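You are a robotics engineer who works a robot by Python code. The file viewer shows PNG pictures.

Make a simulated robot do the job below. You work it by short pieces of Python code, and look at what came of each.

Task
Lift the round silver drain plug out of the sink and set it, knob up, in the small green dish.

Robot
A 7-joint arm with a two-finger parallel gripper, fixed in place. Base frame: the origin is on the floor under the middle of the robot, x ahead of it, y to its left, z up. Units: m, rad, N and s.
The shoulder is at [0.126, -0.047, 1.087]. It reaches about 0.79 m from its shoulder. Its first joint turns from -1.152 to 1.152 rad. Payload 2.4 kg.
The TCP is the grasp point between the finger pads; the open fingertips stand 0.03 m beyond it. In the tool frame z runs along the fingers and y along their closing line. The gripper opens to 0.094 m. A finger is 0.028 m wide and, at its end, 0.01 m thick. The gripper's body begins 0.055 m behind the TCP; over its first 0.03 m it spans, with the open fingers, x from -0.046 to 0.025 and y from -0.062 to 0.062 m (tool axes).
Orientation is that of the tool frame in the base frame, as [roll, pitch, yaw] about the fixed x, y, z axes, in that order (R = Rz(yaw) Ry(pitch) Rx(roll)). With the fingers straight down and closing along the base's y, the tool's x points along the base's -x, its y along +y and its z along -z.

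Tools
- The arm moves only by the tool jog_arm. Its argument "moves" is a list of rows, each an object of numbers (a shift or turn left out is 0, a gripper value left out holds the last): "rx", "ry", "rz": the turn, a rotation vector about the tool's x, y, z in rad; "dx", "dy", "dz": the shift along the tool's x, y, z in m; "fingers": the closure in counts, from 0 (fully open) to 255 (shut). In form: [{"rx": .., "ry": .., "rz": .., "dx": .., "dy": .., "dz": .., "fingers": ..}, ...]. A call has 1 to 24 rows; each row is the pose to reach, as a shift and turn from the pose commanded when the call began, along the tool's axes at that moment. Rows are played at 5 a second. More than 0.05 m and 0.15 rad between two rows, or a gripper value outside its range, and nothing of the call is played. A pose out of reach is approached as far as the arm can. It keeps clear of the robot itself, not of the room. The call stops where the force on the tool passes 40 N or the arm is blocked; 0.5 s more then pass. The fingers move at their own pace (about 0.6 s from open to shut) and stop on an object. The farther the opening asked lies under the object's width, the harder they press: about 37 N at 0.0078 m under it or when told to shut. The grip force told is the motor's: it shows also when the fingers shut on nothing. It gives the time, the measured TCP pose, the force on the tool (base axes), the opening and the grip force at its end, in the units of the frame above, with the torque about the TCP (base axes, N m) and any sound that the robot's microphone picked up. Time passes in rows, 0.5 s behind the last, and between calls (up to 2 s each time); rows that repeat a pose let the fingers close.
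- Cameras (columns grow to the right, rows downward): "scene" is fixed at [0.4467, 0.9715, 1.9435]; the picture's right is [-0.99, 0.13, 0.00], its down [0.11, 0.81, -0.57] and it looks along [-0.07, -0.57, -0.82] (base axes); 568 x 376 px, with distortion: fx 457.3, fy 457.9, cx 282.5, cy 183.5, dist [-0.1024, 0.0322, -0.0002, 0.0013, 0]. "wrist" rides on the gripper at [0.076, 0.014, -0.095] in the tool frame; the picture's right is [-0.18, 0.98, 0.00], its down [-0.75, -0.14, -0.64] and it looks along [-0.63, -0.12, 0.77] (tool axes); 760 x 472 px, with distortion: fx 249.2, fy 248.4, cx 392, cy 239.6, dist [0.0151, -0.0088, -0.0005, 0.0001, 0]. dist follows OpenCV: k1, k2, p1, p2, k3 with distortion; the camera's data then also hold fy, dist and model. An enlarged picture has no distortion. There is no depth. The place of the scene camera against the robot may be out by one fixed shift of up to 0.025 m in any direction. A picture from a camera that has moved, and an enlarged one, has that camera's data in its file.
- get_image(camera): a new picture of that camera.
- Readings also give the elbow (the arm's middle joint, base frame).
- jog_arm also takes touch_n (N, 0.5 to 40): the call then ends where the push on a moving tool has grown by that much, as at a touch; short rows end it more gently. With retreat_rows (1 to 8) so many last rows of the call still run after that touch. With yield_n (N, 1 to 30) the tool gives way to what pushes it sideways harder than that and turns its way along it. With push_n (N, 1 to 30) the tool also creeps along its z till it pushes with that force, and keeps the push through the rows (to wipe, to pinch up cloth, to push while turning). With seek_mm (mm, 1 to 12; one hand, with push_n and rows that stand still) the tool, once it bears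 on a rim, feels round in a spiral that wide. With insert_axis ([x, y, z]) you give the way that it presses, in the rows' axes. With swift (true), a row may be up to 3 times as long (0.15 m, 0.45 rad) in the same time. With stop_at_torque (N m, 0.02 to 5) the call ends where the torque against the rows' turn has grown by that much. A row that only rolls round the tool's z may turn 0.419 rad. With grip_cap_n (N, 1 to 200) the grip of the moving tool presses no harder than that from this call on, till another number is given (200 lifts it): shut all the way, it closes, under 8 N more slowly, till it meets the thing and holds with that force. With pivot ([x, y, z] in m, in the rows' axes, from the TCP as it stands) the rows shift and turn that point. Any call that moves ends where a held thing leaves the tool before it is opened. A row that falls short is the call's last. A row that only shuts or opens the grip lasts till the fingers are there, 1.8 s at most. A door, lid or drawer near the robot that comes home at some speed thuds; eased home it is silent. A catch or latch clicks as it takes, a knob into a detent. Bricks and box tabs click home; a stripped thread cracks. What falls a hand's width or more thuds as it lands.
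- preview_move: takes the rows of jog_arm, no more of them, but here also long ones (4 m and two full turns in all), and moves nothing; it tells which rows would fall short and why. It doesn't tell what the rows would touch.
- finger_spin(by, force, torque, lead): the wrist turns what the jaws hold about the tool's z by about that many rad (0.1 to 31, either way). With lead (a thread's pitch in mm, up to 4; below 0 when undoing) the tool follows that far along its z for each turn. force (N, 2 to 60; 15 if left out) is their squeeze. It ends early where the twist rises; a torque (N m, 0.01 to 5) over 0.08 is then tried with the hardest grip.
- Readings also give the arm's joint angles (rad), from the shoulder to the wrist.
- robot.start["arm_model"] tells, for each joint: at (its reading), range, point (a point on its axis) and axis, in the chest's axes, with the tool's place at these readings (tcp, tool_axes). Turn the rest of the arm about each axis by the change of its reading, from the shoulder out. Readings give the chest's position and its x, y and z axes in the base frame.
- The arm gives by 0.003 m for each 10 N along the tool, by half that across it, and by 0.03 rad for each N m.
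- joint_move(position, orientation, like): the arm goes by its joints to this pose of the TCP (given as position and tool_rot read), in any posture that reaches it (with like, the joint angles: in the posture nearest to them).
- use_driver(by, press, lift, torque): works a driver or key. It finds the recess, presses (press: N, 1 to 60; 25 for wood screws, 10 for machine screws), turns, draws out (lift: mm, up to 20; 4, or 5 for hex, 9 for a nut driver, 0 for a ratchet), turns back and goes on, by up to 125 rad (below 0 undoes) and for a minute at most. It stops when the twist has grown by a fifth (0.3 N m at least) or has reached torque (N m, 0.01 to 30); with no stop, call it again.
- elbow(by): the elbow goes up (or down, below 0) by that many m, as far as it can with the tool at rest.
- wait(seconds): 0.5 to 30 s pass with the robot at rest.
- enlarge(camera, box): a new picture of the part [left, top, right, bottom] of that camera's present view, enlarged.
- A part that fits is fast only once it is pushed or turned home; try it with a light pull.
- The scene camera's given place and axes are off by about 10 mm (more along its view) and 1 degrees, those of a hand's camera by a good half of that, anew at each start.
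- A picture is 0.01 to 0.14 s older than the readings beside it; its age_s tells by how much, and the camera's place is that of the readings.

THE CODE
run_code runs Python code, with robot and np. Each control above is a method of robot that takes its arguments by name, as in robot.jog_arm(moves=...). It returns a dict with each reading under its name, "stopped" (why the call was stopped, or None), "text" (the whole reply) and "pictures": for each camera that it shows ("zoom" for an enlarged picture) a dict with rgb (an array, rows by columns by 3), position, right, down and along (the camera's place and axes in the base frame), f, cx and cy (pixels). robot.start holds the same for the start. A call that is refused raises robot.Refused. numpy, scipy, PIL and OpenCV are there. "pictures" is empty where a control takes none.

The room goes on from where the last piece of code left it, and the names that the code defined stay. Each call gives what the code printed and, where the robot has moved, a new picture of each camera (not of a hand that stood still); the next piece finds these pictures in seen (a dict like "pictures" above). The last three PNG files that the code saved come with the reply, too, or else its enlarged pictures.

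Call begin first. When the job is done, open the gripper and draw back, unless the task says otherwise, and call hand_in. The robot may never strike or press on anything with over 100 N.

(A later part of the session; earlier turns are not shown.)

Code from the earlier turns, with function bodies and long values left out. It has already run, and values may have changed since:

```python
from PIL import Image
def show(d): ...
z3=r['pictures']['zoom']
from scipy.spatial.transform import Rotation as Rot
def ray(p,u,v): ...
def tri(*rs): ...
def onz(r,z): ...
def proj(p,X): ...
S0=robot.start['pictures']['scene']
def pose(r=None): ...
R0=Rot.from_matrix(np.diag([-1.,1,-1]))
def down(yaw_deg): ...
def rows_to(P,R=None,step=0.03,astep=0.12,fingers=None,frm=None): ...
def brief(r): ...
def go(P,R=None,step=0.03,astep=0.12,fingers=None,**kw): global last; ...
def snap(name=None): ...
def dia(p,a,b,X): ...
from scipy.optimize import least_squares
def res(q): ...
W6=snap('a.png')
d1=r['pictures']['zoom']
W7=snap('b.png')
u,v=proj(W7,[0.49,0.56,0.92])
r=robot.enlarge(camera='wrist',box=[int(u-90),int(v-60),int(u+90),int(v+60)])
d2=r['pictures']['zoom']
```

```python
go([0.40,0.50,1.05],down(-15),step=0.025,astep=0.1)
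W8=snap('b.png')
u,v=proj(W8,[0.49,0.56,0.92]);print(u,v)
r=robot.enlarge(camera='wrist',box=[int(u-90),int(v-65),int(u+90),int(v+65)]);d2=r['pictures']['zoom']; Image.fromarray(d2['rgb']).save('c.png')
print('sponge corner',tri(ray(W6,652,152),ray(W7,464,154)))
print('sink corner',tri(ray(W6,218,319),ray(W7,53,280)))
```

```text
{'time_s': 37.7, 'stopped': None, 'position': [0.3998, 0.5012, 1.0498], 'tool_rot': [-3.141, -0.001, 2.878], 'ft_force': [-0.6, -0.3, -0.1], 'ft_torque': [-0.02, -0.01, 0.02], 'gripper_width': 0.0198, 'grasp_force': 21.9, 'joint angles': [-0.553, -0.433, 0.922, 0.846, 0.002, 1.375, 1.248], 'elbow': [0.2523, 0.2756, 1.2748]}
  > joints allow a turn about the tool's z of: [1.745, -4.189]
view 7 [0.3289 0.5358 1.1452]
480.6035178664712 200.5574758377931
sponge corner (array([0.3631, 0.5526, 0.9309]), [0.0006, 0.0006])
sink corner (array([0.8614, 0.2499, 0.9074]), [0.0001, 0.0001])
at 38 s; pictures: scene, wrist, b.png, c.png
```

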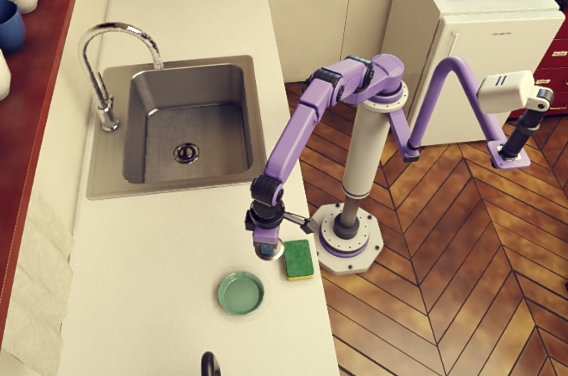

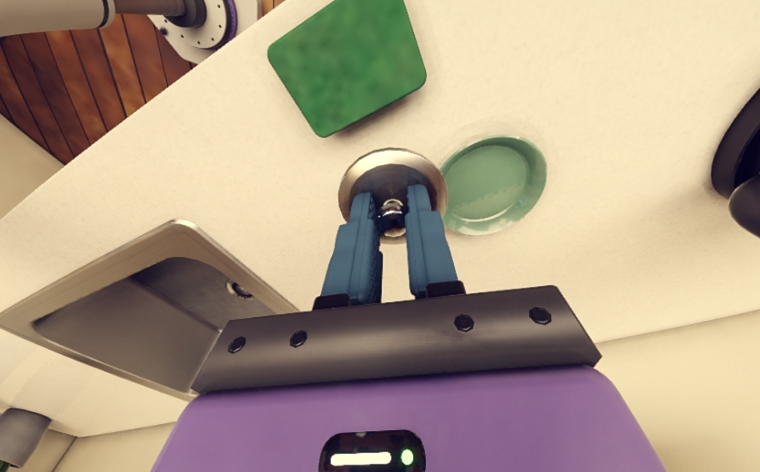

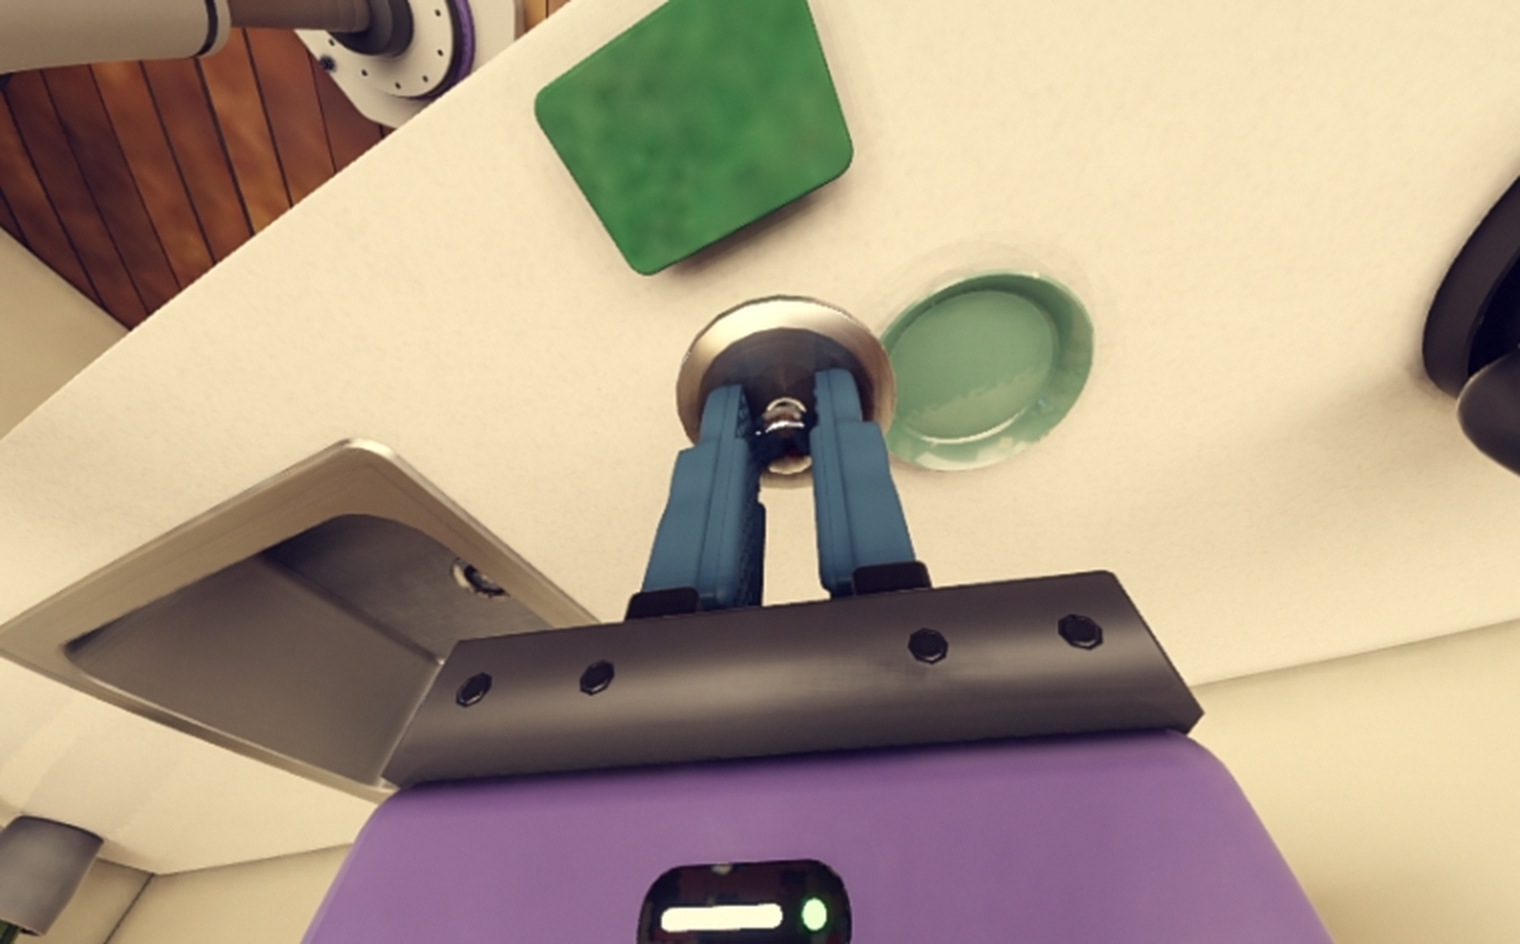

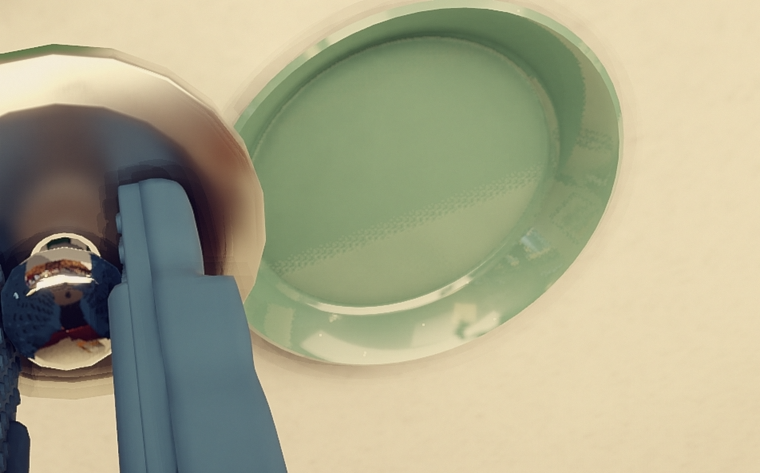

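```python
def fitc(pts,q0):
    def res(q):
        out=[]
        for p,l in pts:
            for uv in l:
                X=onz(ray(p,*uv),q[2]);out.append(np.hypot(X[0]-q[0],X[1]-q[1])-q[3])
        return out
    s=least_squares(res,q0);return s.x,np.std(s.fun)
rim=[(d1,[(155,310),(172,245),(225,180),(300,128),(400,90),(480,85),(560,102),(605,140),(617,190),(595,260),(530,332),(440,385),(330,411),(240,405),(175,366)]),
     (d2,[(236,125),(290,65),(370,18),(460,1),(540,14),(600,60),(622,130),(605,215),(550,290),(470,342),(370,365),(290,353),(250,330)])]
print('rim',fitc(rim,[0.49,0.56,0.92,0.05]))
flo=[(d1,[(192,270),(210,320),(270,346),(340,345),(420,322),(490,265),(526,190),(510,138),(450,105)]),
     (d2,[(262,250),(300,292),(365,306),(440,290),(510,240),(548,170),(542,100),(490,50),(420,38),(340,62),(280,115)])]
print('floor',fitc(flo,[0.49,0.56,0.91,0.04]))
def lean(az_deg,t_deg):
    # tool x toward the robot, fingers leaning outward along azimuth az by t
    return Rot.from_euler('z',az_deg,degrees=True)*Rot.from_euler('y',-t_deg,degrees=True)*R0
print(lean(49,20).as_matrix())
for t in (0,10,14,17,20,25,30):
  for zk in (0.935,0.99):
    R=lean(49,t); P=np.array([0.485,0.565,zk])-R.apply([0,0,0.02])
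    rows=rows_to([0.42,0.48,1.02],R,step=0.1,astep=0.3)+rows_to(P,R,step=1,astep=9)
    print(t,zk,robot.preview_move(moves=rows)['text'])
```

```text
rim (array([0.4775, 0.5667, 0.9288, 0.0541]), np.float64(0.00037633267396459377))
floor (array([0.4775, 0.5676, 0.9163, 0.0409]), np.float64(0.0004978138680009948))
[[-0.6165 -0.7547  0.2244]
 [-0.7092  0.6561  0.2581]
 [-0.342   0.     -0.9397]]
0 0.935 would fall short: row 5 (row 5: the arm can't take that pose from this posture; short by 0.058 m and 0.0 rad; no clear posture reaches the last pose from here; it does with the tool turned by [0.524, 0.035, 0.0] rad about the base axes)
0 0.99 would fall short: row 5 (row 5: the arm can't take that pose from this posture; short by 0.054 m and 0.0 rad; no clear posture reaches the last pose from here; it does with the tool turned by [0.524, 0.035, 0.0] rad about the base axes)
10 0.935 would fall short: row 5 (row 5: the arm can't take that pose from this posture; short by 0.01 m and 0.0 rad; no clear posture reaches the last pose from here; it does with the tool turned by [0.262, 0.017, 0.035] rad about the base axes)
10 0.99 would fall short: row 5 (row 5: the arm can't take that pose from this posture; short by 0.015 m and 0.0 rad; no clear posture reaches the last pose from here; it does with the tool turned by [0.262, 0.017, 0.035] rad about the base axes)
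14 0.935 every row is in reach
14 0.99 every row is in reach
17 0.935 every row is in reach
17 0.99 every row is in reach
20 0.935 every row is in reach
20 0.99 every row is in reach
25 0.935 every row is in reach
25 0.99 every row is in reach
30 0.935 every row is in reach
30 0.99 every row is in reach
at 38 s; pictures: scene, wrist
```

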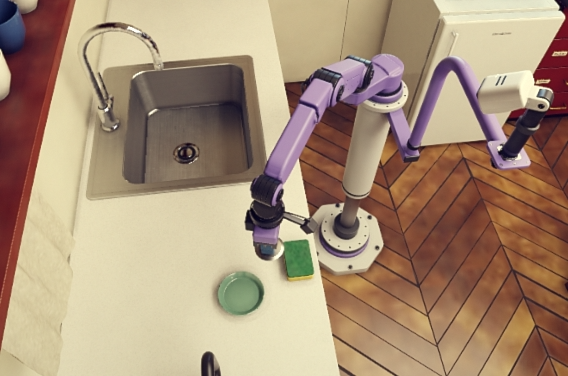

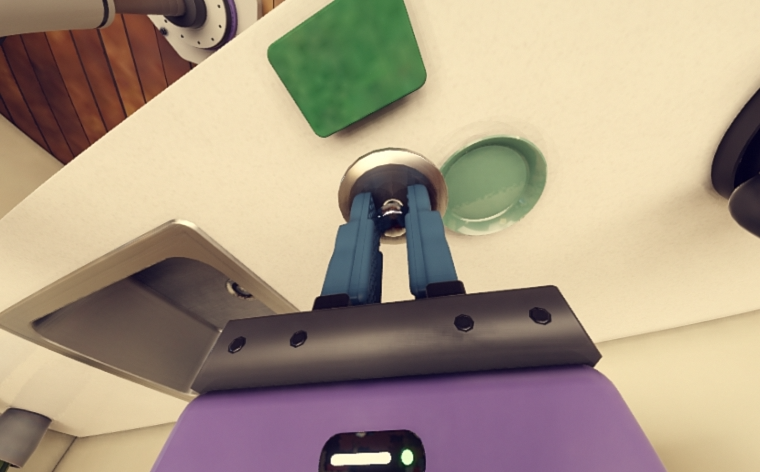

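```python
go([0.45,0.39,1.04],down(50),step=0.02,astep=0.1)
go([0.45,0.39,0.972],down(50),step=0.012,touch_n=5)
go([0.45,0.39,0.940],down(50),step=0.0015,touch_n=2.5)
r=robot.wait(seconds=0.6);last=r;brief(r)
r=robot.enlarge(camera='wrist',box=[300,140,480,260]);z14=r['pictures']['zoom']; Image.fromarray(z14['rgb']).save('a.png')
r=robot.enlarge(camera='scene',box=[195,180,295,260]); Image.fromarray(r['pictures']['zoom']['rgb']).resize((1136,754)).save('b.png')
```

```text
{'time_s': 40.4, 'stopped': None, 'position': [0.4493, 0.3879, 1.0398], 'tool_rot': [3.137, 0.005, -2.27], 'ft_force': [0.2, -0.2, -0.4], 'ft_torque': [-0.02, -0.01, -0.02], 'gripper_width': 0.0198, 'grasp_force': 21.1, 'joint angles': [-0.229, -0.614, 0.757, 1.194, 0.003, 1.187, -0.03], 'elbow': [0.2758, 0.1909, 1.3132]}
  > joints allow a turn about the tool's z of: [3.142, -2.967]
{'time_s': 43.6, 'stopped': None, 'position': [0.4489, 0.3907, 0.9726], 'tool_rot': [-3.141, -0.003, -2.265], 'ft_force': [0.6, -0.6, -0.3], 'ft_torque': [0.0, 0.01, -0.03], 'gripper_width': 0.0198, 'grasp_force': 21.0, 'joint angles': [-0.182, -0.675, 0.881, 1.227, -0.002, 1.037, -0.019], 'elbow': [0.2913, 0.2072, 1.2836]}
  > joints allow a turn about the tool's z of: [3.142, -2.967]
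{'time_s': 47.9, 'stopped': "stopped in row 19: the force on the tool changed by as much as was asked; the commanded pose now lies on the row's line, as far along as the tool got", 'position': [0.4506, 0.3892, 0.9487], 'tool_rot': [-3.14, -0.003, -2.273], 'ft_force': [0.3, 1.1, -0.7], 'ft_torque': [-0.01, -0.01, 0.01], 'gripper_width': 0.0198, 'grasp_force': 21.8, 'joint angles': [-0.18, -0.675, 0.923, 1.241, -0.002, 0.981, -0.012], 'elbow': [0.2921, 0.2116, 1.2771]}
  > joints allow a turn about the tool's z of: [3.142, -2.967]
  > stopped in row 19: the force on the tool changed by as much as was asked; the commanded pose now lies on the row's line, as far along as the tool got
{'time_s': 48.5, 'stopped': None, 'position': [0.4507, 0.389, 0.9487], 'tool_rot': [-3.14, -0.003, -2.275], 'ft_force': [0.2, 0.8, -1.5], 'ft_torque': [0.0, 0.02, -0.03], 'gripper_width': 0.0198, 'grasp_force': 21.4, 'joint angles': [-0.18, -0.674, 0.923, 1.241, -0.002, 0.981, -0.012], 'elbow': [0.2921, 0.2116, 1.2771]}
  > mean force: [0.05, 0.31, -0.12]
at 48 s; pictures: scene, wrist, a.png, b.png
```

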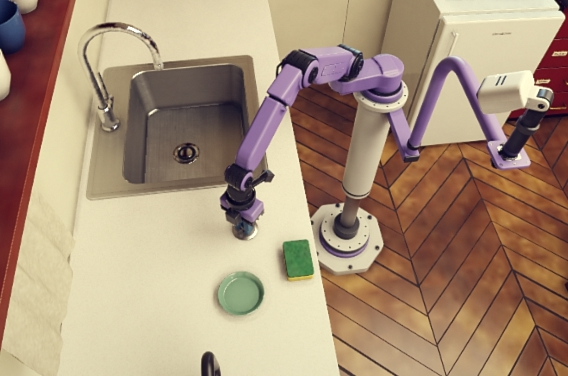

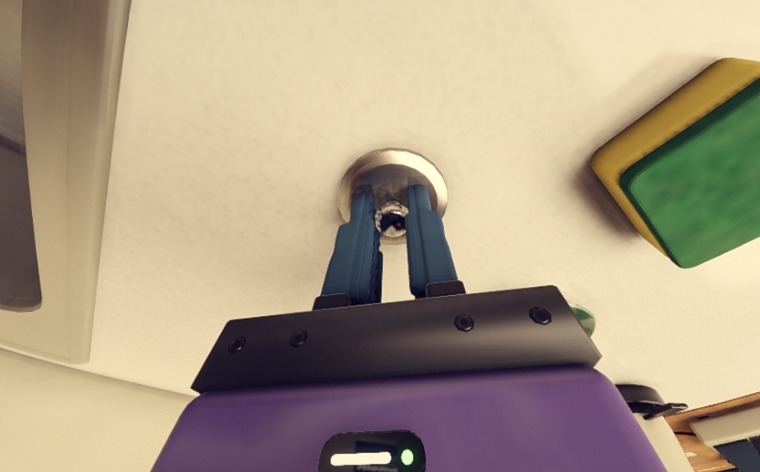

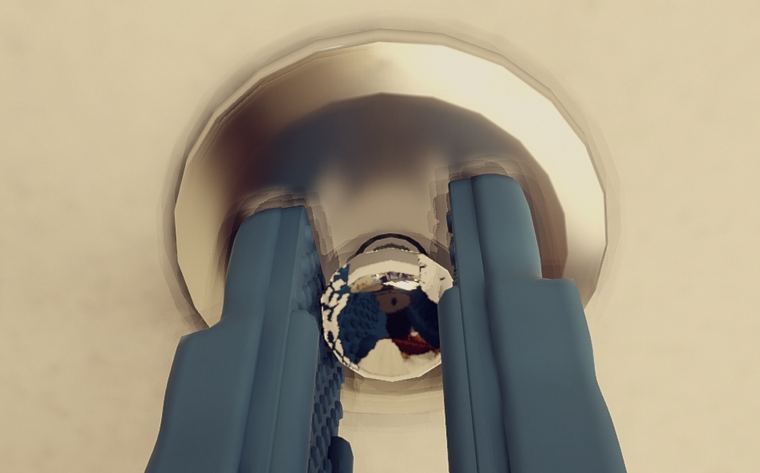

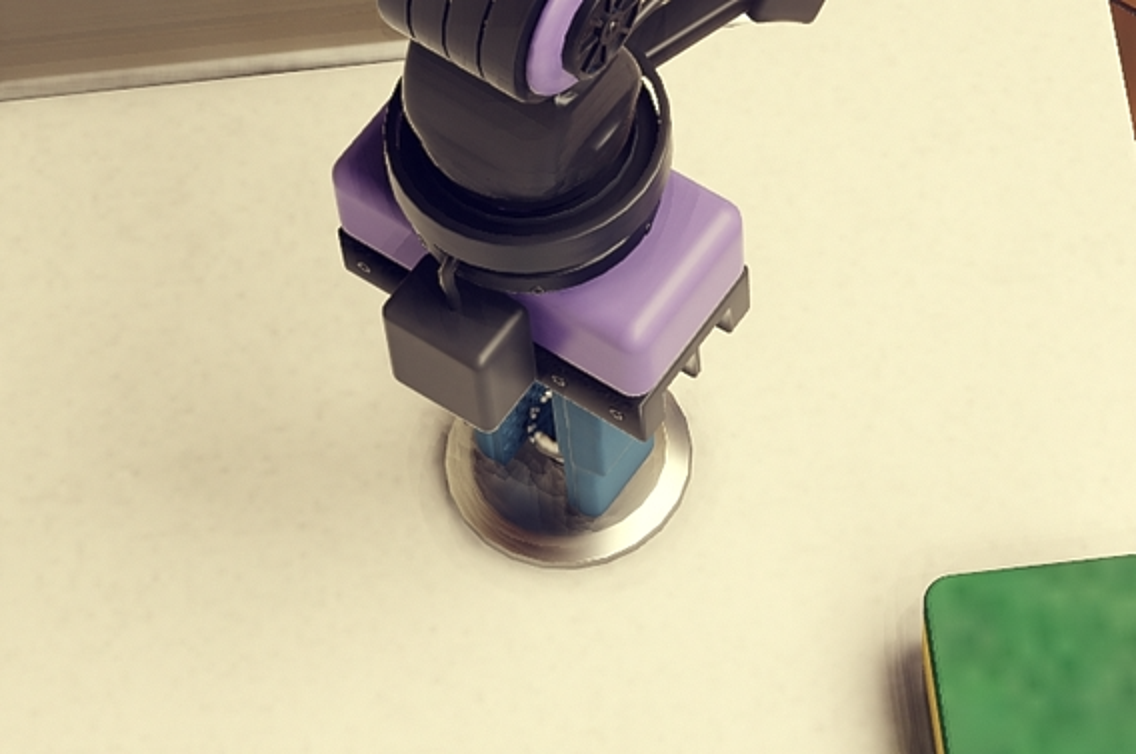

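```python
r=robot.jog_arm(moves=[dict(dz=0.0004)]*2);last=r;brief(r)
p0,r0=pose();Kc=p0+r0.apply([0,0,0.019]);print('knob',Kc)
r=robot.jog_arm(moves=[dict(fingers=190),dict(fingers=175),dict(fingers=160),dict(fingers=150),dict(fingers=150),dict(fingers=150)]);last=r;brief(r)
go(p0+[0,0,0.014],down(50),step=0.005)
RL=lean(50,18)
Pgr=Kc-RL.apply([0,0,0.022]);print(Pgr)
go(Pgr+[0,0,0.010],RL,step=0.005,astep=0.05)
r=robot.enlarge(camera='wrist',box=[300,120,480,240]);z15=r['pictures']['zoom']; Image.fromarray(z15['rgb']).save('a.png')
r=robot.enlarge(camera='scene',box=[195,180,295,260]); Image.fromarray(r['pictures']['zoom']['rgb']).resize((1136,754)).save('b.png')
print(proj(z15,Kc))
```

```text
{'time_s': 48.9, 'stopped': None, 'position': [0.4507, 0.389, 0.9487], 'tool_rot': [-3.14, -0.003, -2.275], 'ft_force': [0.8, -0.6, -1.0], 'ft_torque': [0.0, 0.04, 0.02], 'gripper_width': 0.0198, 'grasp_force': 21.6, 'joint angles': [-0.18, -0.674, 0.923, 1.241, -0.002, 0.981, -0.012], 'elbow': [0.2921, 0.2116, 1.2771]}
  > joints allow a turn about the tool's z of: [3.142, -2.967]
knob [0.4507 0.3889 0.9297]
{'time_s': 50.9, 'stopped': None, 'position': [0.4509, 0.3895, 0.9488], 'tool_rot': [-3.14, -0.003, -2.275], 'ft_force': [0.2, -0.6, 0.3], 'ft_torque': [-0.01, -0.01, 0.03], 'gripper_width': 0.0389, 'grasp_force': 0.2, 'joint angles': [-0.182, -0.674, 0.925, 1.237, -0.002, 0.983, -0.012], 'elbow': [0.2918, 0.2114, 1.2721]}
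  > mean force: [-0.08, 0.05, 0.12]
  > joints allow a turn about the tool's z of: [3.142, -2.967]
{'time_s': 51.8, 'stopped': None, 'position': [0.4506, 0.3897, 0.9608], 'tool_rot': [-3.14, -0.004, -2.266], 'ft_force': [0.2, 0.2, 0.4], 'ft_torque': [0.0, 0.01, 0.02], 'gripper_width': 0.0389, 'grasp_force': 0.0, 'joint angles': [-0.183, -0.67, 0.901, 1.234, -0.002, 1.012, -0.021], 'elbow': [0.2906, 0.2067, 1.2812]}
  > joints allow a turn about the tool's z of: [3.142, -2.967]
[0.4463 0.3837 0.9506]
{'time_s': 53.6, 'stopped': None, 'position': [0.4473, 0.3832, 0.9613], 'tool_rot': [3.139, 0.323, -2.267], 'ft_force': [0.5, 0.8, -0.5], 'ft_torque': [-0.01, 0.02, -0.05], 'gripper_width': 0.0389, 'grasp_force': 0.0, 'joint angles': [-0.026, -0.855, 0.744, 1.592, -0.003, 0.485, 0.012], 'elbow': [0.273, 0.1702, 1.3146]}
  > joints allow a turn about the tool's z of: [3.316, -2.967]
[373.4572 312.042 ]
at 54 s; pictures: scene, wrist, a.png, b.png
```

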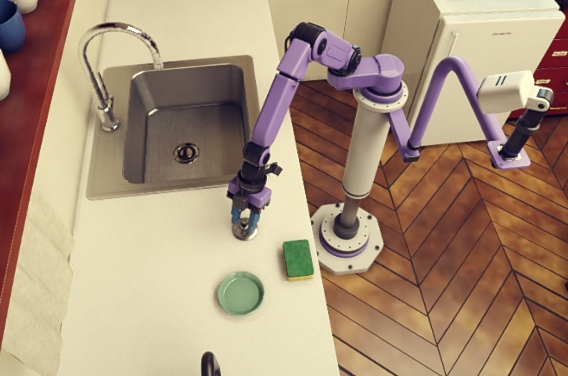

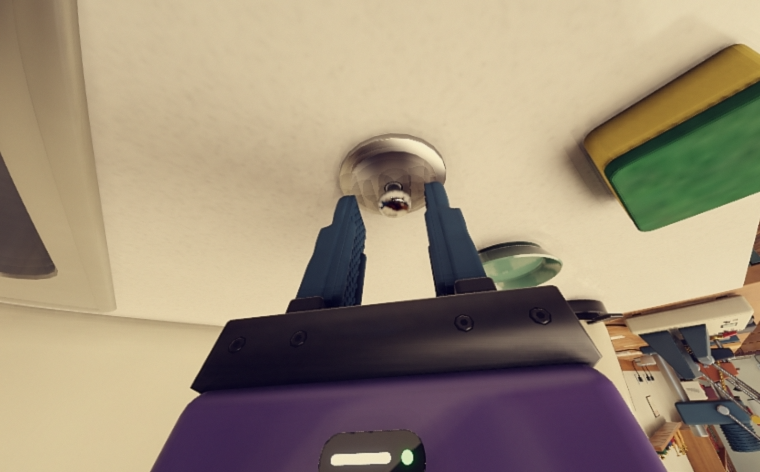

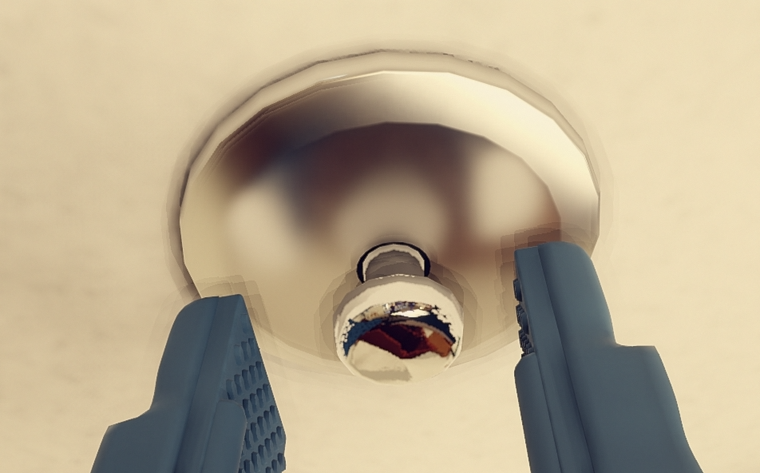

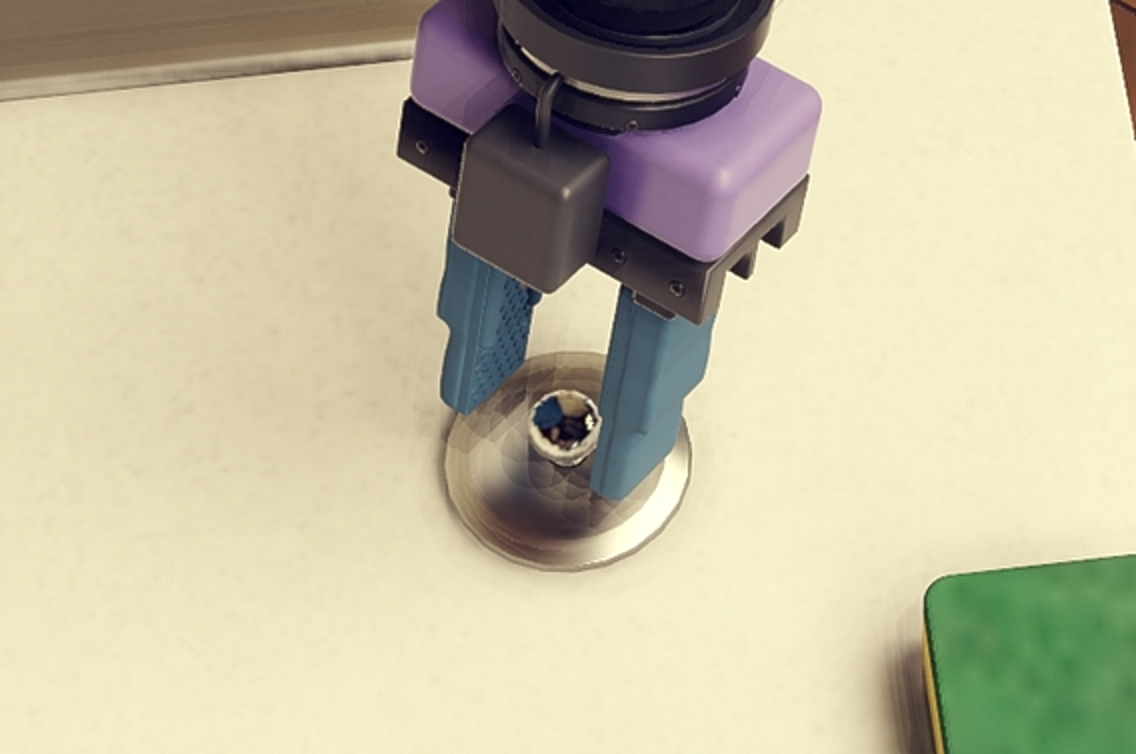

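```python
go(Pgr+RL.apply([0,0.0008,0]),RL,step=0.0015,touch_n=2.5)
r=robot.enlarge(camera='wrist',box=[300,140,480,260]);Image.fromarray(r['pictures']['zoom']['rgb']).save('a.png')
r=robot.jog_arm(moves=[dict(fingers=255)]*5,grip_cap_n=25);last=r;brief(r)
Pg2,Rg2=pose()
r=robot.enlarge(camera='wrist',box=[300,140,480,260]);z16=r['pictures']['zoom']; Image.fromarray(z16['rgb']).save('b.png')
r=robot.enlarge(camera='scene',box=[205,195,285,255]); Image.fromarray(r['pictures']['zoom']['rgb']).resize((1136,754)).save('c.png')
```

```text
{'time_s': 55.6, 'stopped': None, 'position': [0.4439, 0.3864, 0.9513], 'tool_rot': [-3.139, 0.314, -2.264], 'ft_force': [0.0, 0.3, 0.0], 'ft_torque': [0.02, -0.03, -0.01], 'gripper_width': 0.0389, 'grasp_force': 0.1, 'joint angles': [-0.038, -0.853, 0.768, 1.592, -0.017, 0.469, 0.03], 'elbow': [0.2721, 0.1785, 1.31]}
  > joints allow a turn about the tool's z of: [3.316, -2.967]
{'time_s': 57.6, 'stopped': None, 'position': [0.4436, 0.3844, 0.9514], 'tool_rot': [-3.138, 0.315, -2.265], 'ft_force': [0.3, 0.2, 2.9], 'ft_torque': [0.0, -0.02, 0.01], 'gripper_width': 0.0199, 'grasp_force': 21.1, 'joint angles': [-0.035, -0.853, 0.766, 1.595, -0.017, 0.466, 0.03], 'elbow': [0.272, 0.1757, 1.3129]}
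  > mean force: [-0.01, -0.1, 1.34]
  > joints allow a turn about the tool's z of: [3.316, -2.967]
at 58 s; pictures: scene, wrist, a.png, b.png, c.png
```

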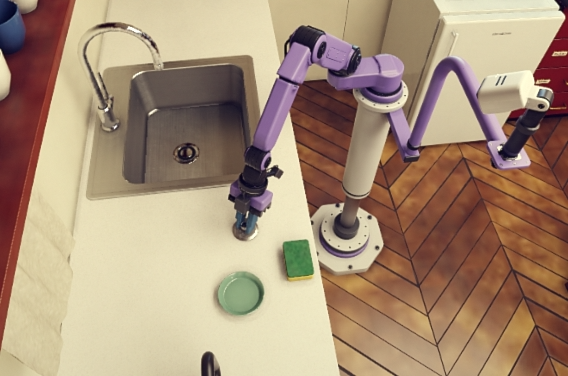

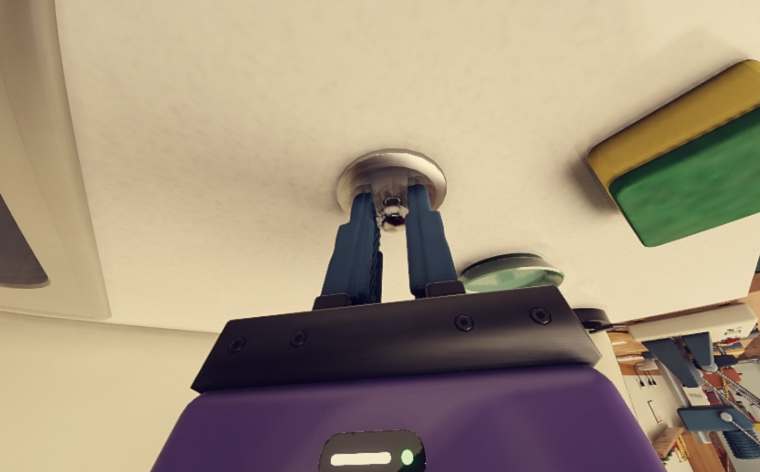

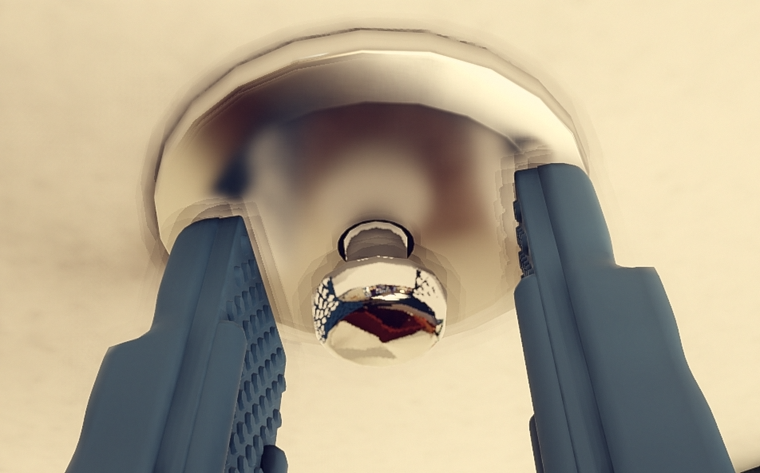

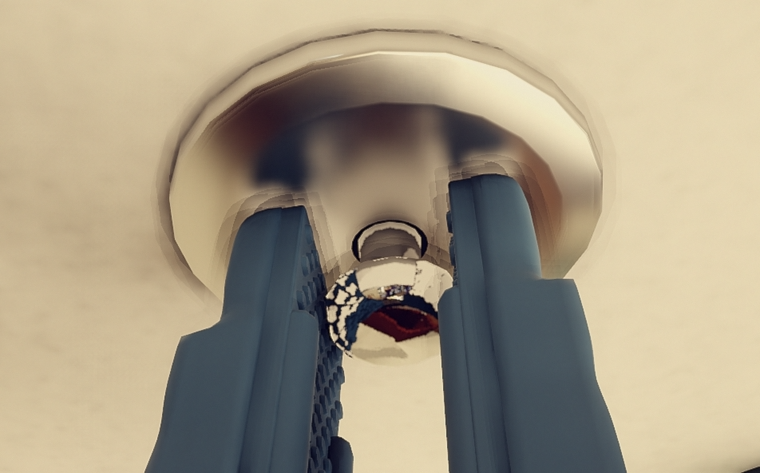

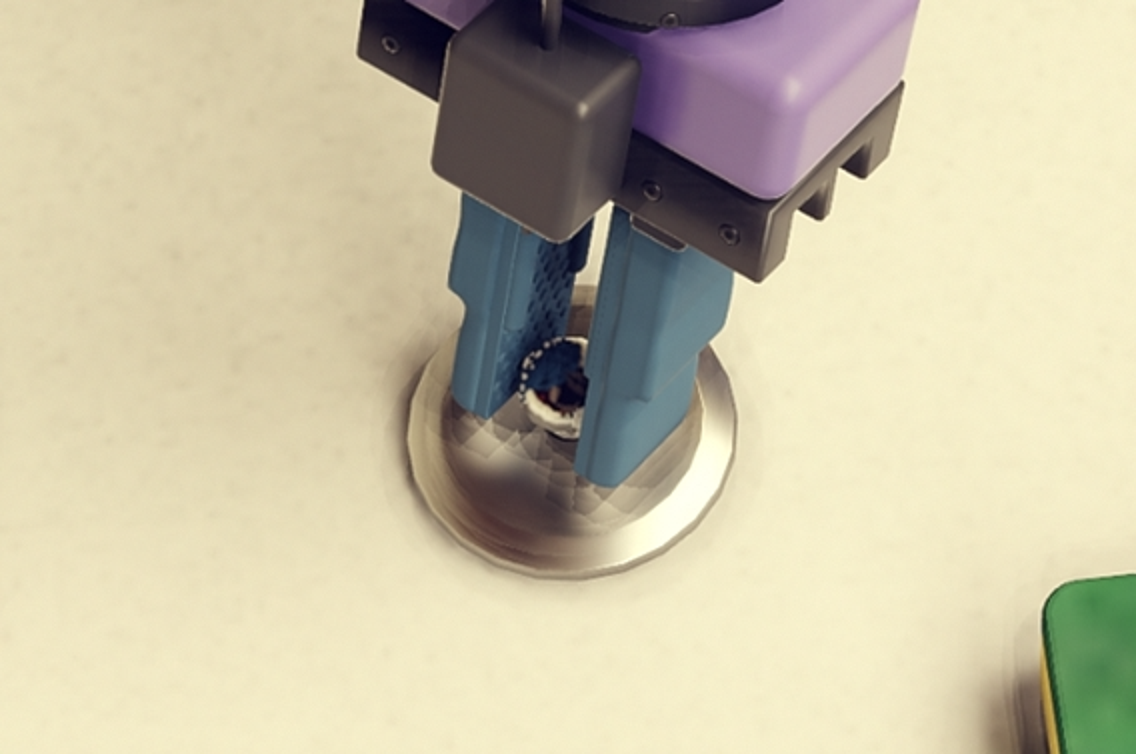

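```python
go(Pg2+[0,0,0.055],RL,step=0.006)
r=robot.enlarge(camera='wrist',box=[300,140,480,260]);z17=r['pictures']['zoom']; Image.fromarray(z17['rgb']).save('a.png')
Dn=np.array([0.476,0.566])
off=(RL.apply([0,0,0.0225]))[:2];print(off)
Pd=np.r_[Dn-off,Pg2[2]+0.055]
print(robot.preview_move(moves=rows_to(Pd,RL,step=0.015)+rows_to(Pd-[0,0,0.055],RL,step=1))['text'])
go(Pd,RL,step=0.015)
r=robot.enlarge(camera='wrist',box=[290,90,490,260]);z18=r['pictures']['zoom']; Image.fromarray(z18['rgb']).save('b.png')
r=robot.enlarge(camera='scene',box=[190,250,290,325]); s18=r['pictures']['zoom'];Image.fromarray(s18['rgb']).resize((1136,754)).save('c.png')
```

```text
{'time_s': 60.0, 'stopped': None, 'position': [0.4455, 0.3859, 1.0056], 'tool_rot': [-3.139, 0.316, -2.274], 'ft_force': [0.0, 0.6, -0.2], 'ft_torque': [-0.03, 0.03, -0.04], 'gripper_width': 0.0199, 'grasp_force': 21.4, 'joint angles': [-0.052, -0.833, 0.654, 1.566, -0.016, 0.609, 0.03], 'elbow': [0.2613, 0.1592, 1.3371]}
  > joints allow a turn about the tool's z of: [3.142, -2.967]
[0.0045 0.0053]
every row is in reach
{'time_s': 63.1, 'stopped': None, 'position': [0.4706, 0.5607, 1.0043], 'tool_rot': [3.138, 0.308, -2.268], 'ft_force': [0.6, 0.0, 0.4], 'ft_torque': [0.02, 0.01, -0.02], 'gripper_width': 0.0199, 'grasp_force': 20.6, 'joint angles': [-0.56, -0.386, 1.154, 0.592, -0.021, 1.089, 0.08], 'elbow': [0.2733, 0.2955, 1.212]}
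  > joints allow a turn about the tool's z of: [2.967, -2.967]
at 63 s; pictures: scene, wrist, a.png, b.png, c.png
```

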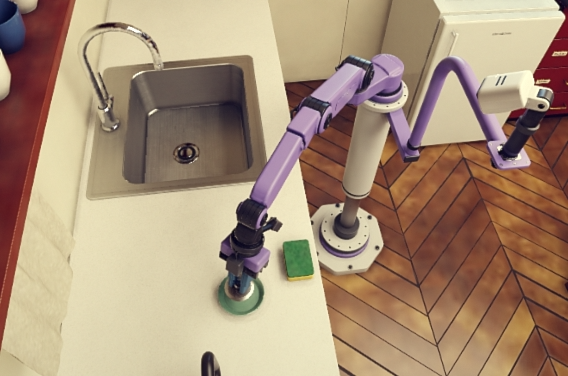

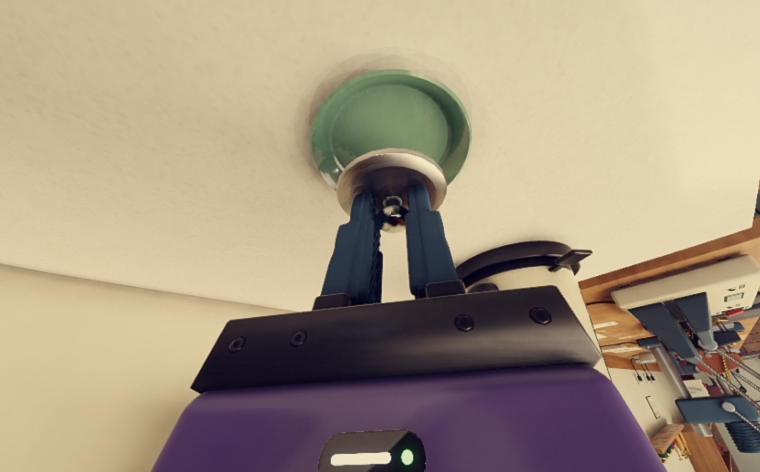

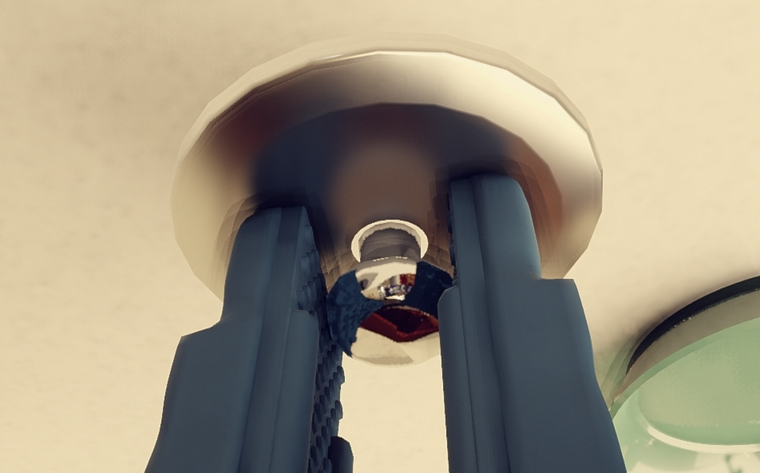

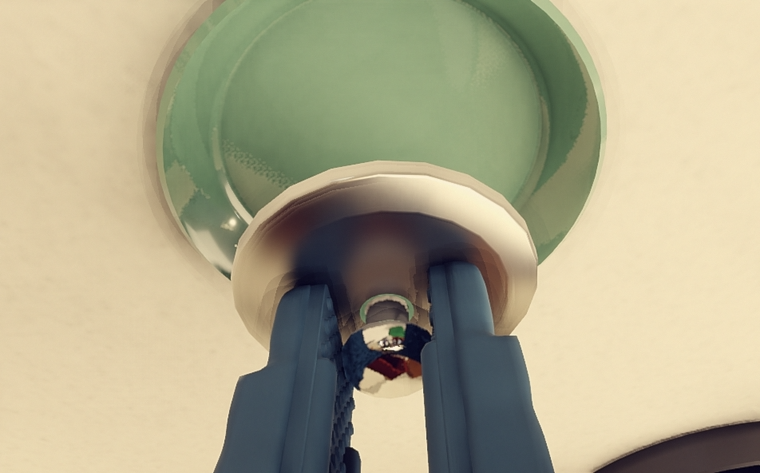

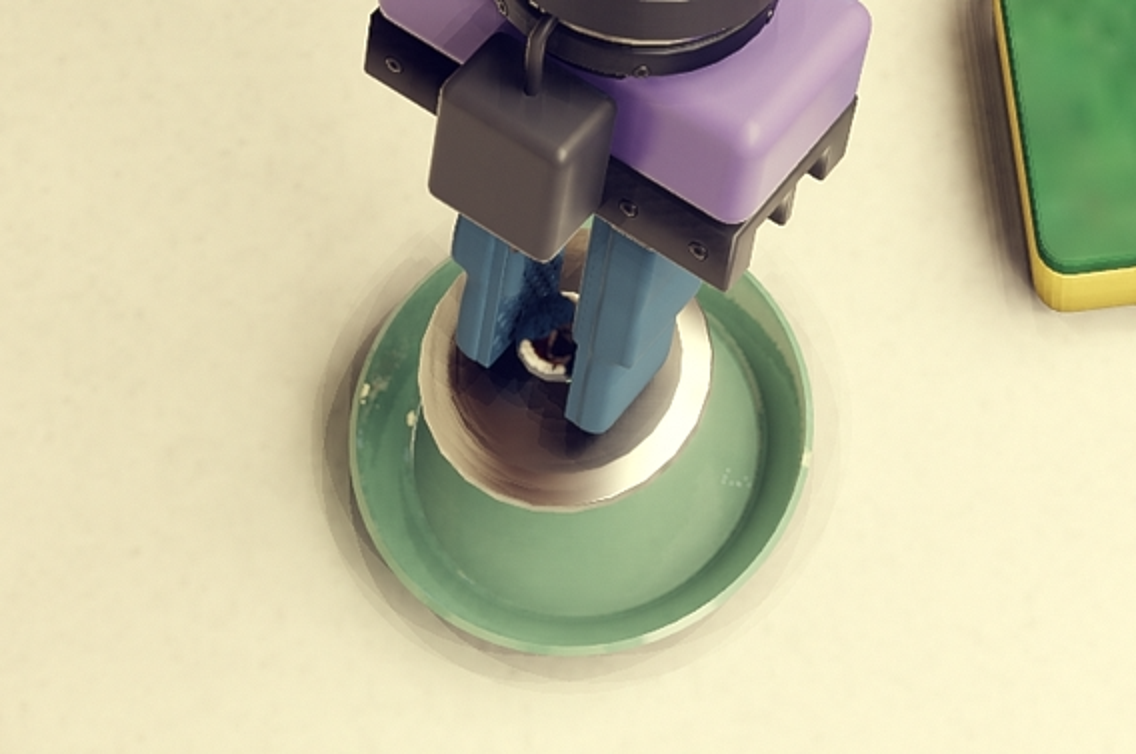

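```python
def fitr(p,l,rad,q0):
    def res(q): return [np.hypot(*(onz(ray(p,*uv),q[2])[:2]-q[:2]))-rad for uv in l]
    s=least_squares(res,q0);return s.x,np.std(s.fun)
rim.append((z18,[(215,10),(170,75),(158,140),(175,210),(228,278),(553,5),(595,60),(607,120),(590,195),(545,260)]))
print('rim all',fitc(rim,[0.49,0.56,0.92,0.05]))
print('rim wrist',fitr(z18,rim[-1][1],0.0541,[0.48,0.56,0.93]))
print('plug wrist',fitr(z18,[(232,290),(245,335),(240,238),(290,190),(380,161),(460,172),(515,210),(538,265),(525,315)],0.0341,[0.48,0.56,0.96]))
h=lambda l:[(u/2,v/2) for u,v in l]
print('rim scene',fitr(s18,h([(350,440),(372,340),(440,265),(760,285),(812,410),(790,515),(710,612),(580,655),(470,630),(385,550)]),0.0541,[0.48,0.56,0.93]))
print('plug scene',fitr(s18,h([(418,380),(435,305),(440,448),(500,498),(570,512),(650,482),(700,425),(714,365),(695,300)]),0.0341,[0.48,0.56,0.96]))
print(fitc([(s18,h([(418,380),(435,305),(440,448),(500,498),(570,512),(650,482),(700,425),(714,365),(695,300)]))],[0.48,0.56,0.96,0.034]))
```

```text
rim all (array([0.4773, 0.5693, 0.9277, 0.0543]), np.float64(0.00214642924704147))
rim wrist (array([0.476 , 0.5729, 0.9291]), np.float64(0.0002640051913616189))
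plug wrist (array([0.4777, 0.5715, 0.9656]), np.float64(0.0005093814661403993))
rim scene (array([0.4908, 0.5698, 0.9377]), np.float64(0.0005226342892739018))
plug scene (array([0.4923, 0.5654, 0.9625]), np.float64(0.00037714042406557165))
(array([0.4467, 0.9715, 1.9436, 0.    ]), np.float64(2.1552909199697085e-08))
at 63 s; pictures: none, as the robot has not moved
```

```python
p0,_=pose();Pt=p0+[-0.0013,0.0015,0]
go([Pt[0],Pt[1],0.975],RL,step=0.005,touch_n=3)
r=robot.enlarge(camera='wrist',box=[290,90,490,260]);Image.fromarray(r['pictures']['zoom']['rgb']).save('a.png')
if last['stopped'] is None:
    go([Pt[0],Pt[1],0.948],RL,step=0.0012,touch_n=2.5)
r=robot.wait(seconds=0.6);last=r;brief(r)
r=robot.enlarge(camera='wrist',box=[290,100,490,260]);Image.fromarray(r['pictures']['zoom']['rgb']).save('b.png')
r=robot.enlarge(camera='scene',box=[190,250,290,325]); Image.fromarray(r['pictures']['zoom']['rgb']).resize((1136,754)).save('c.png')
```

```text
{'time_s': 64.7, 'stopped': None, 'position': [0.4686, 0.5614, 0.9759], 'tool_rot': [-3.139, 0.312, -2.266], 'ft_force': [-0.3, -0.2, -0.2], 'ft_torque': [-0.03, -0.04, 0.01], 'gripper_width': 0.0199, 'grasp_force': 21.4, 'joint angles': [-0.539, -0.419, 1.178, 0.648, -0.035, 1.004, 0.096], 'elbow': [0.2772, 0.2977, 1.2088]}
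  > joints allow a turn about the tool's z of: [2.967, -3.142]
{'time_s': 68.7, 'stopped': "stopped in row 18: the force on the tool changed by as much as was asked; the commanded pose now lies on the row's line, as far along as the tool got", 'position': [0.4688, 0.5611, 0.9573], 'tool_rot': [-3.139, 0.312, -2.266], 'ft_force': [0.6, 0.4, -0.4], 'ft_torque': [0.01, -0.03, 0.02], 'gripper_width': 0.0199, 'grasp_force': 21.6, 'joint angles': [-0.539, -0.419, 1.208, 0.654, -0.035, 0.969, 0.098], 'elbow': [0.277, 0.2989, 1.196]}
  > joints allow a turn about the tool's z of: [2.967, -3.142]
  > stopped in row 18: the force on the tool changed by as much as was asked; the commanded pose now lies on the row's line, as far along as the tool got
{'time_s': 69.3, 'stopped': None, 'position': [0.4689, 0.5612, 0.9573], 'tool_rot': [-3.139, 0.312, -2.266], 'ft_force': [-1.2, 0.6, 0.7], 'ft_torque': [-0.02, -0.02, 0.0], 'gripper_width': 0.0199, 'grasp_force': 21.6, 'joint angles': [-0.539, -0.419, 1.208, 0.654, -0.035, 0.969, 0.098], 'elbow': [0.2777, 0.3007, 1.1982]}
  > mean force: [-0.27, -0.26, 0.02]
at 69 s; pictures: scene, wrist, a.png, b.png, c.png
```

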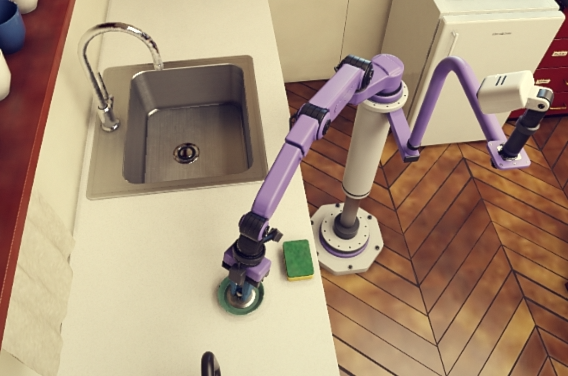

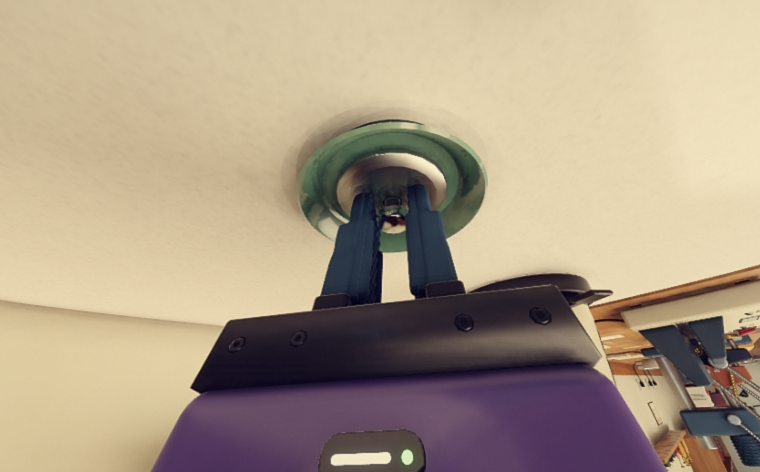

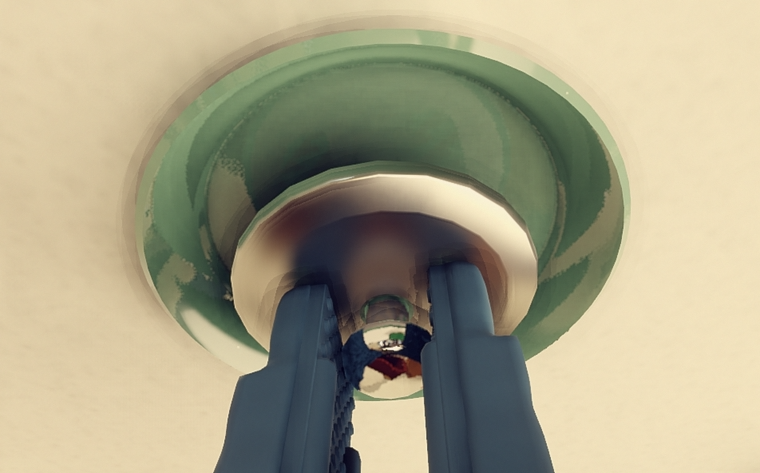

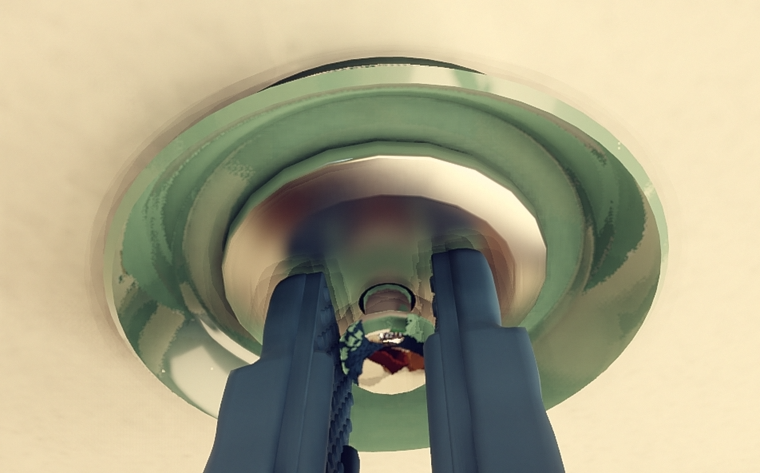

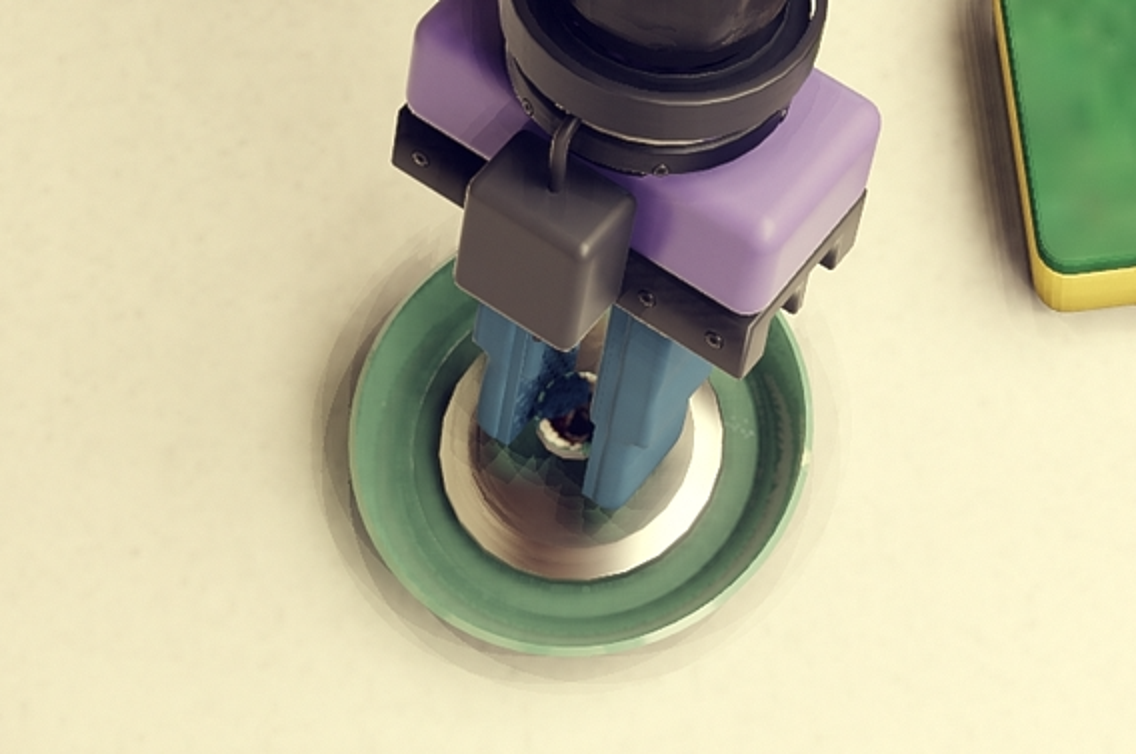

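```python
r=robot.jog_arm(moves=[dict(fingers=190),dict(fingers=175),dict(fingers=160),dict(fingers=145),dict(fingers=145),dict(fingers=145)]);last=r;brief(r)
p0,r0=pose()
go(p0+r0.apply([0,0,-0.06]),RL,step=0.008)
r=robot.enlarge(camera='wrist',box=[290,60,490,220]);Image.fromarray(r['pictures']['zoom']['rgb']).save('a.png')
go([0.44,0.38,1.10],lean(50,10),step=0.025,fingers=0)
r=robot.wait(seconds=2);last=r;brief(r)
Wf=snap()
u,v=proj(Wf,[0.476,0.57,0.92])
r=robot.enlarge(camera='wrist',box=[int(u-60),int(v-40),int(u+60),int(v+40)]);Image.fromarray(r['pictures']['zoom']['rgb']).save('b.png')
r=robot.enlarge(camera='scene',box=[200,230,330,330]); Image.fromarray(np.hstack([z3['rgb'],r['pictures']['zoom']['rgb']])).save('c.png')
```

```text
{'time_s': 71.7, 'stopped': None, 'position': [0.469, 0.5607, 0.9573], 'tool_rot': [3.141, 0.32, -2.277], 'ft_force': [0.6, 0.1, 0.8], 'ft_torque': [0.02, -0.01, 0.01], 'gripper_width': 0.0402, 'grasp_force': 0.0, 'joint angles': [-0.531, -0.429, 1.201, 0.67, -0.035, 0.953, 0.108], 'elbow': [0.2764, 0.2975, 1.1993]}
  > mean force: [-0.12, 0.04, 0.09]
  > joints allow a turn about the tool's z of: [2.967, -3.142]
{'time_s': 73.8, 'stopped': None, 'position': [0.458, 0.5486, 1.0148], 'tool_rot': [-3.138, 0.314, -2.263], 'ft_force': [-0.3, 0.1, 1.0], 'ft_torque': [0.01, 0.0, 0.04], 'gripper_width': 0.0402, 'grasp_force': 0.0, 'joint angles': [-0.489, -0.483, 1.038, 0.784, -0.04, 1.009, 0.112], 'elbow': [0.2687, 0.2828, 1.2447]}
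  > joints allow a turn about the tool's z of: [2.967, -3.142]
{'time_s': 75.9, 'stopped': None, 'position': [0.4402, 0.3779, 1.1007], 'tool_rot': [3.139, 0.177, -2.269], 'ft_force': [-0.4, 0.6, -0.5], 'ft_torque': [0.01, 0.01, -0.01], 'gripper_width': 0.0939, 'grasp_force': 0.1, 'joint angles': [-0.194, -0.656, 0.534, 1.365, 0.009, 1.066, -0.03], 'elbow': [0.2431, 0.1548, 1.361]}
  > joints allow a turn about the tool's z of: [3.142, -2.967]
{'time_s': 77.9, 'stopped': None, 'position': [0.4404, 0.3783, 1.1007], 'tool_rot': [3.141, 0.175, -2.269], 'ft_force': [0.4, 0.3, 0.3], 'ft_torque': [0.0, 0.03, 0.02], 'gripper_width': 0.0939, 'grasp_force': 0.1, 'joint angles': [-0.195, -0.654, 0.536, 1.363, 0.007, 1.068, -0.028], 'elbow': [0.2442, 0.1541, 1.3574]}
  > mean force: [0.09, 0.15, -0.11]
view 8 [0.3695 0.3189 1.1801]
at 78 s; pictures: scene, wrist, a.png, b.png, c.png
```

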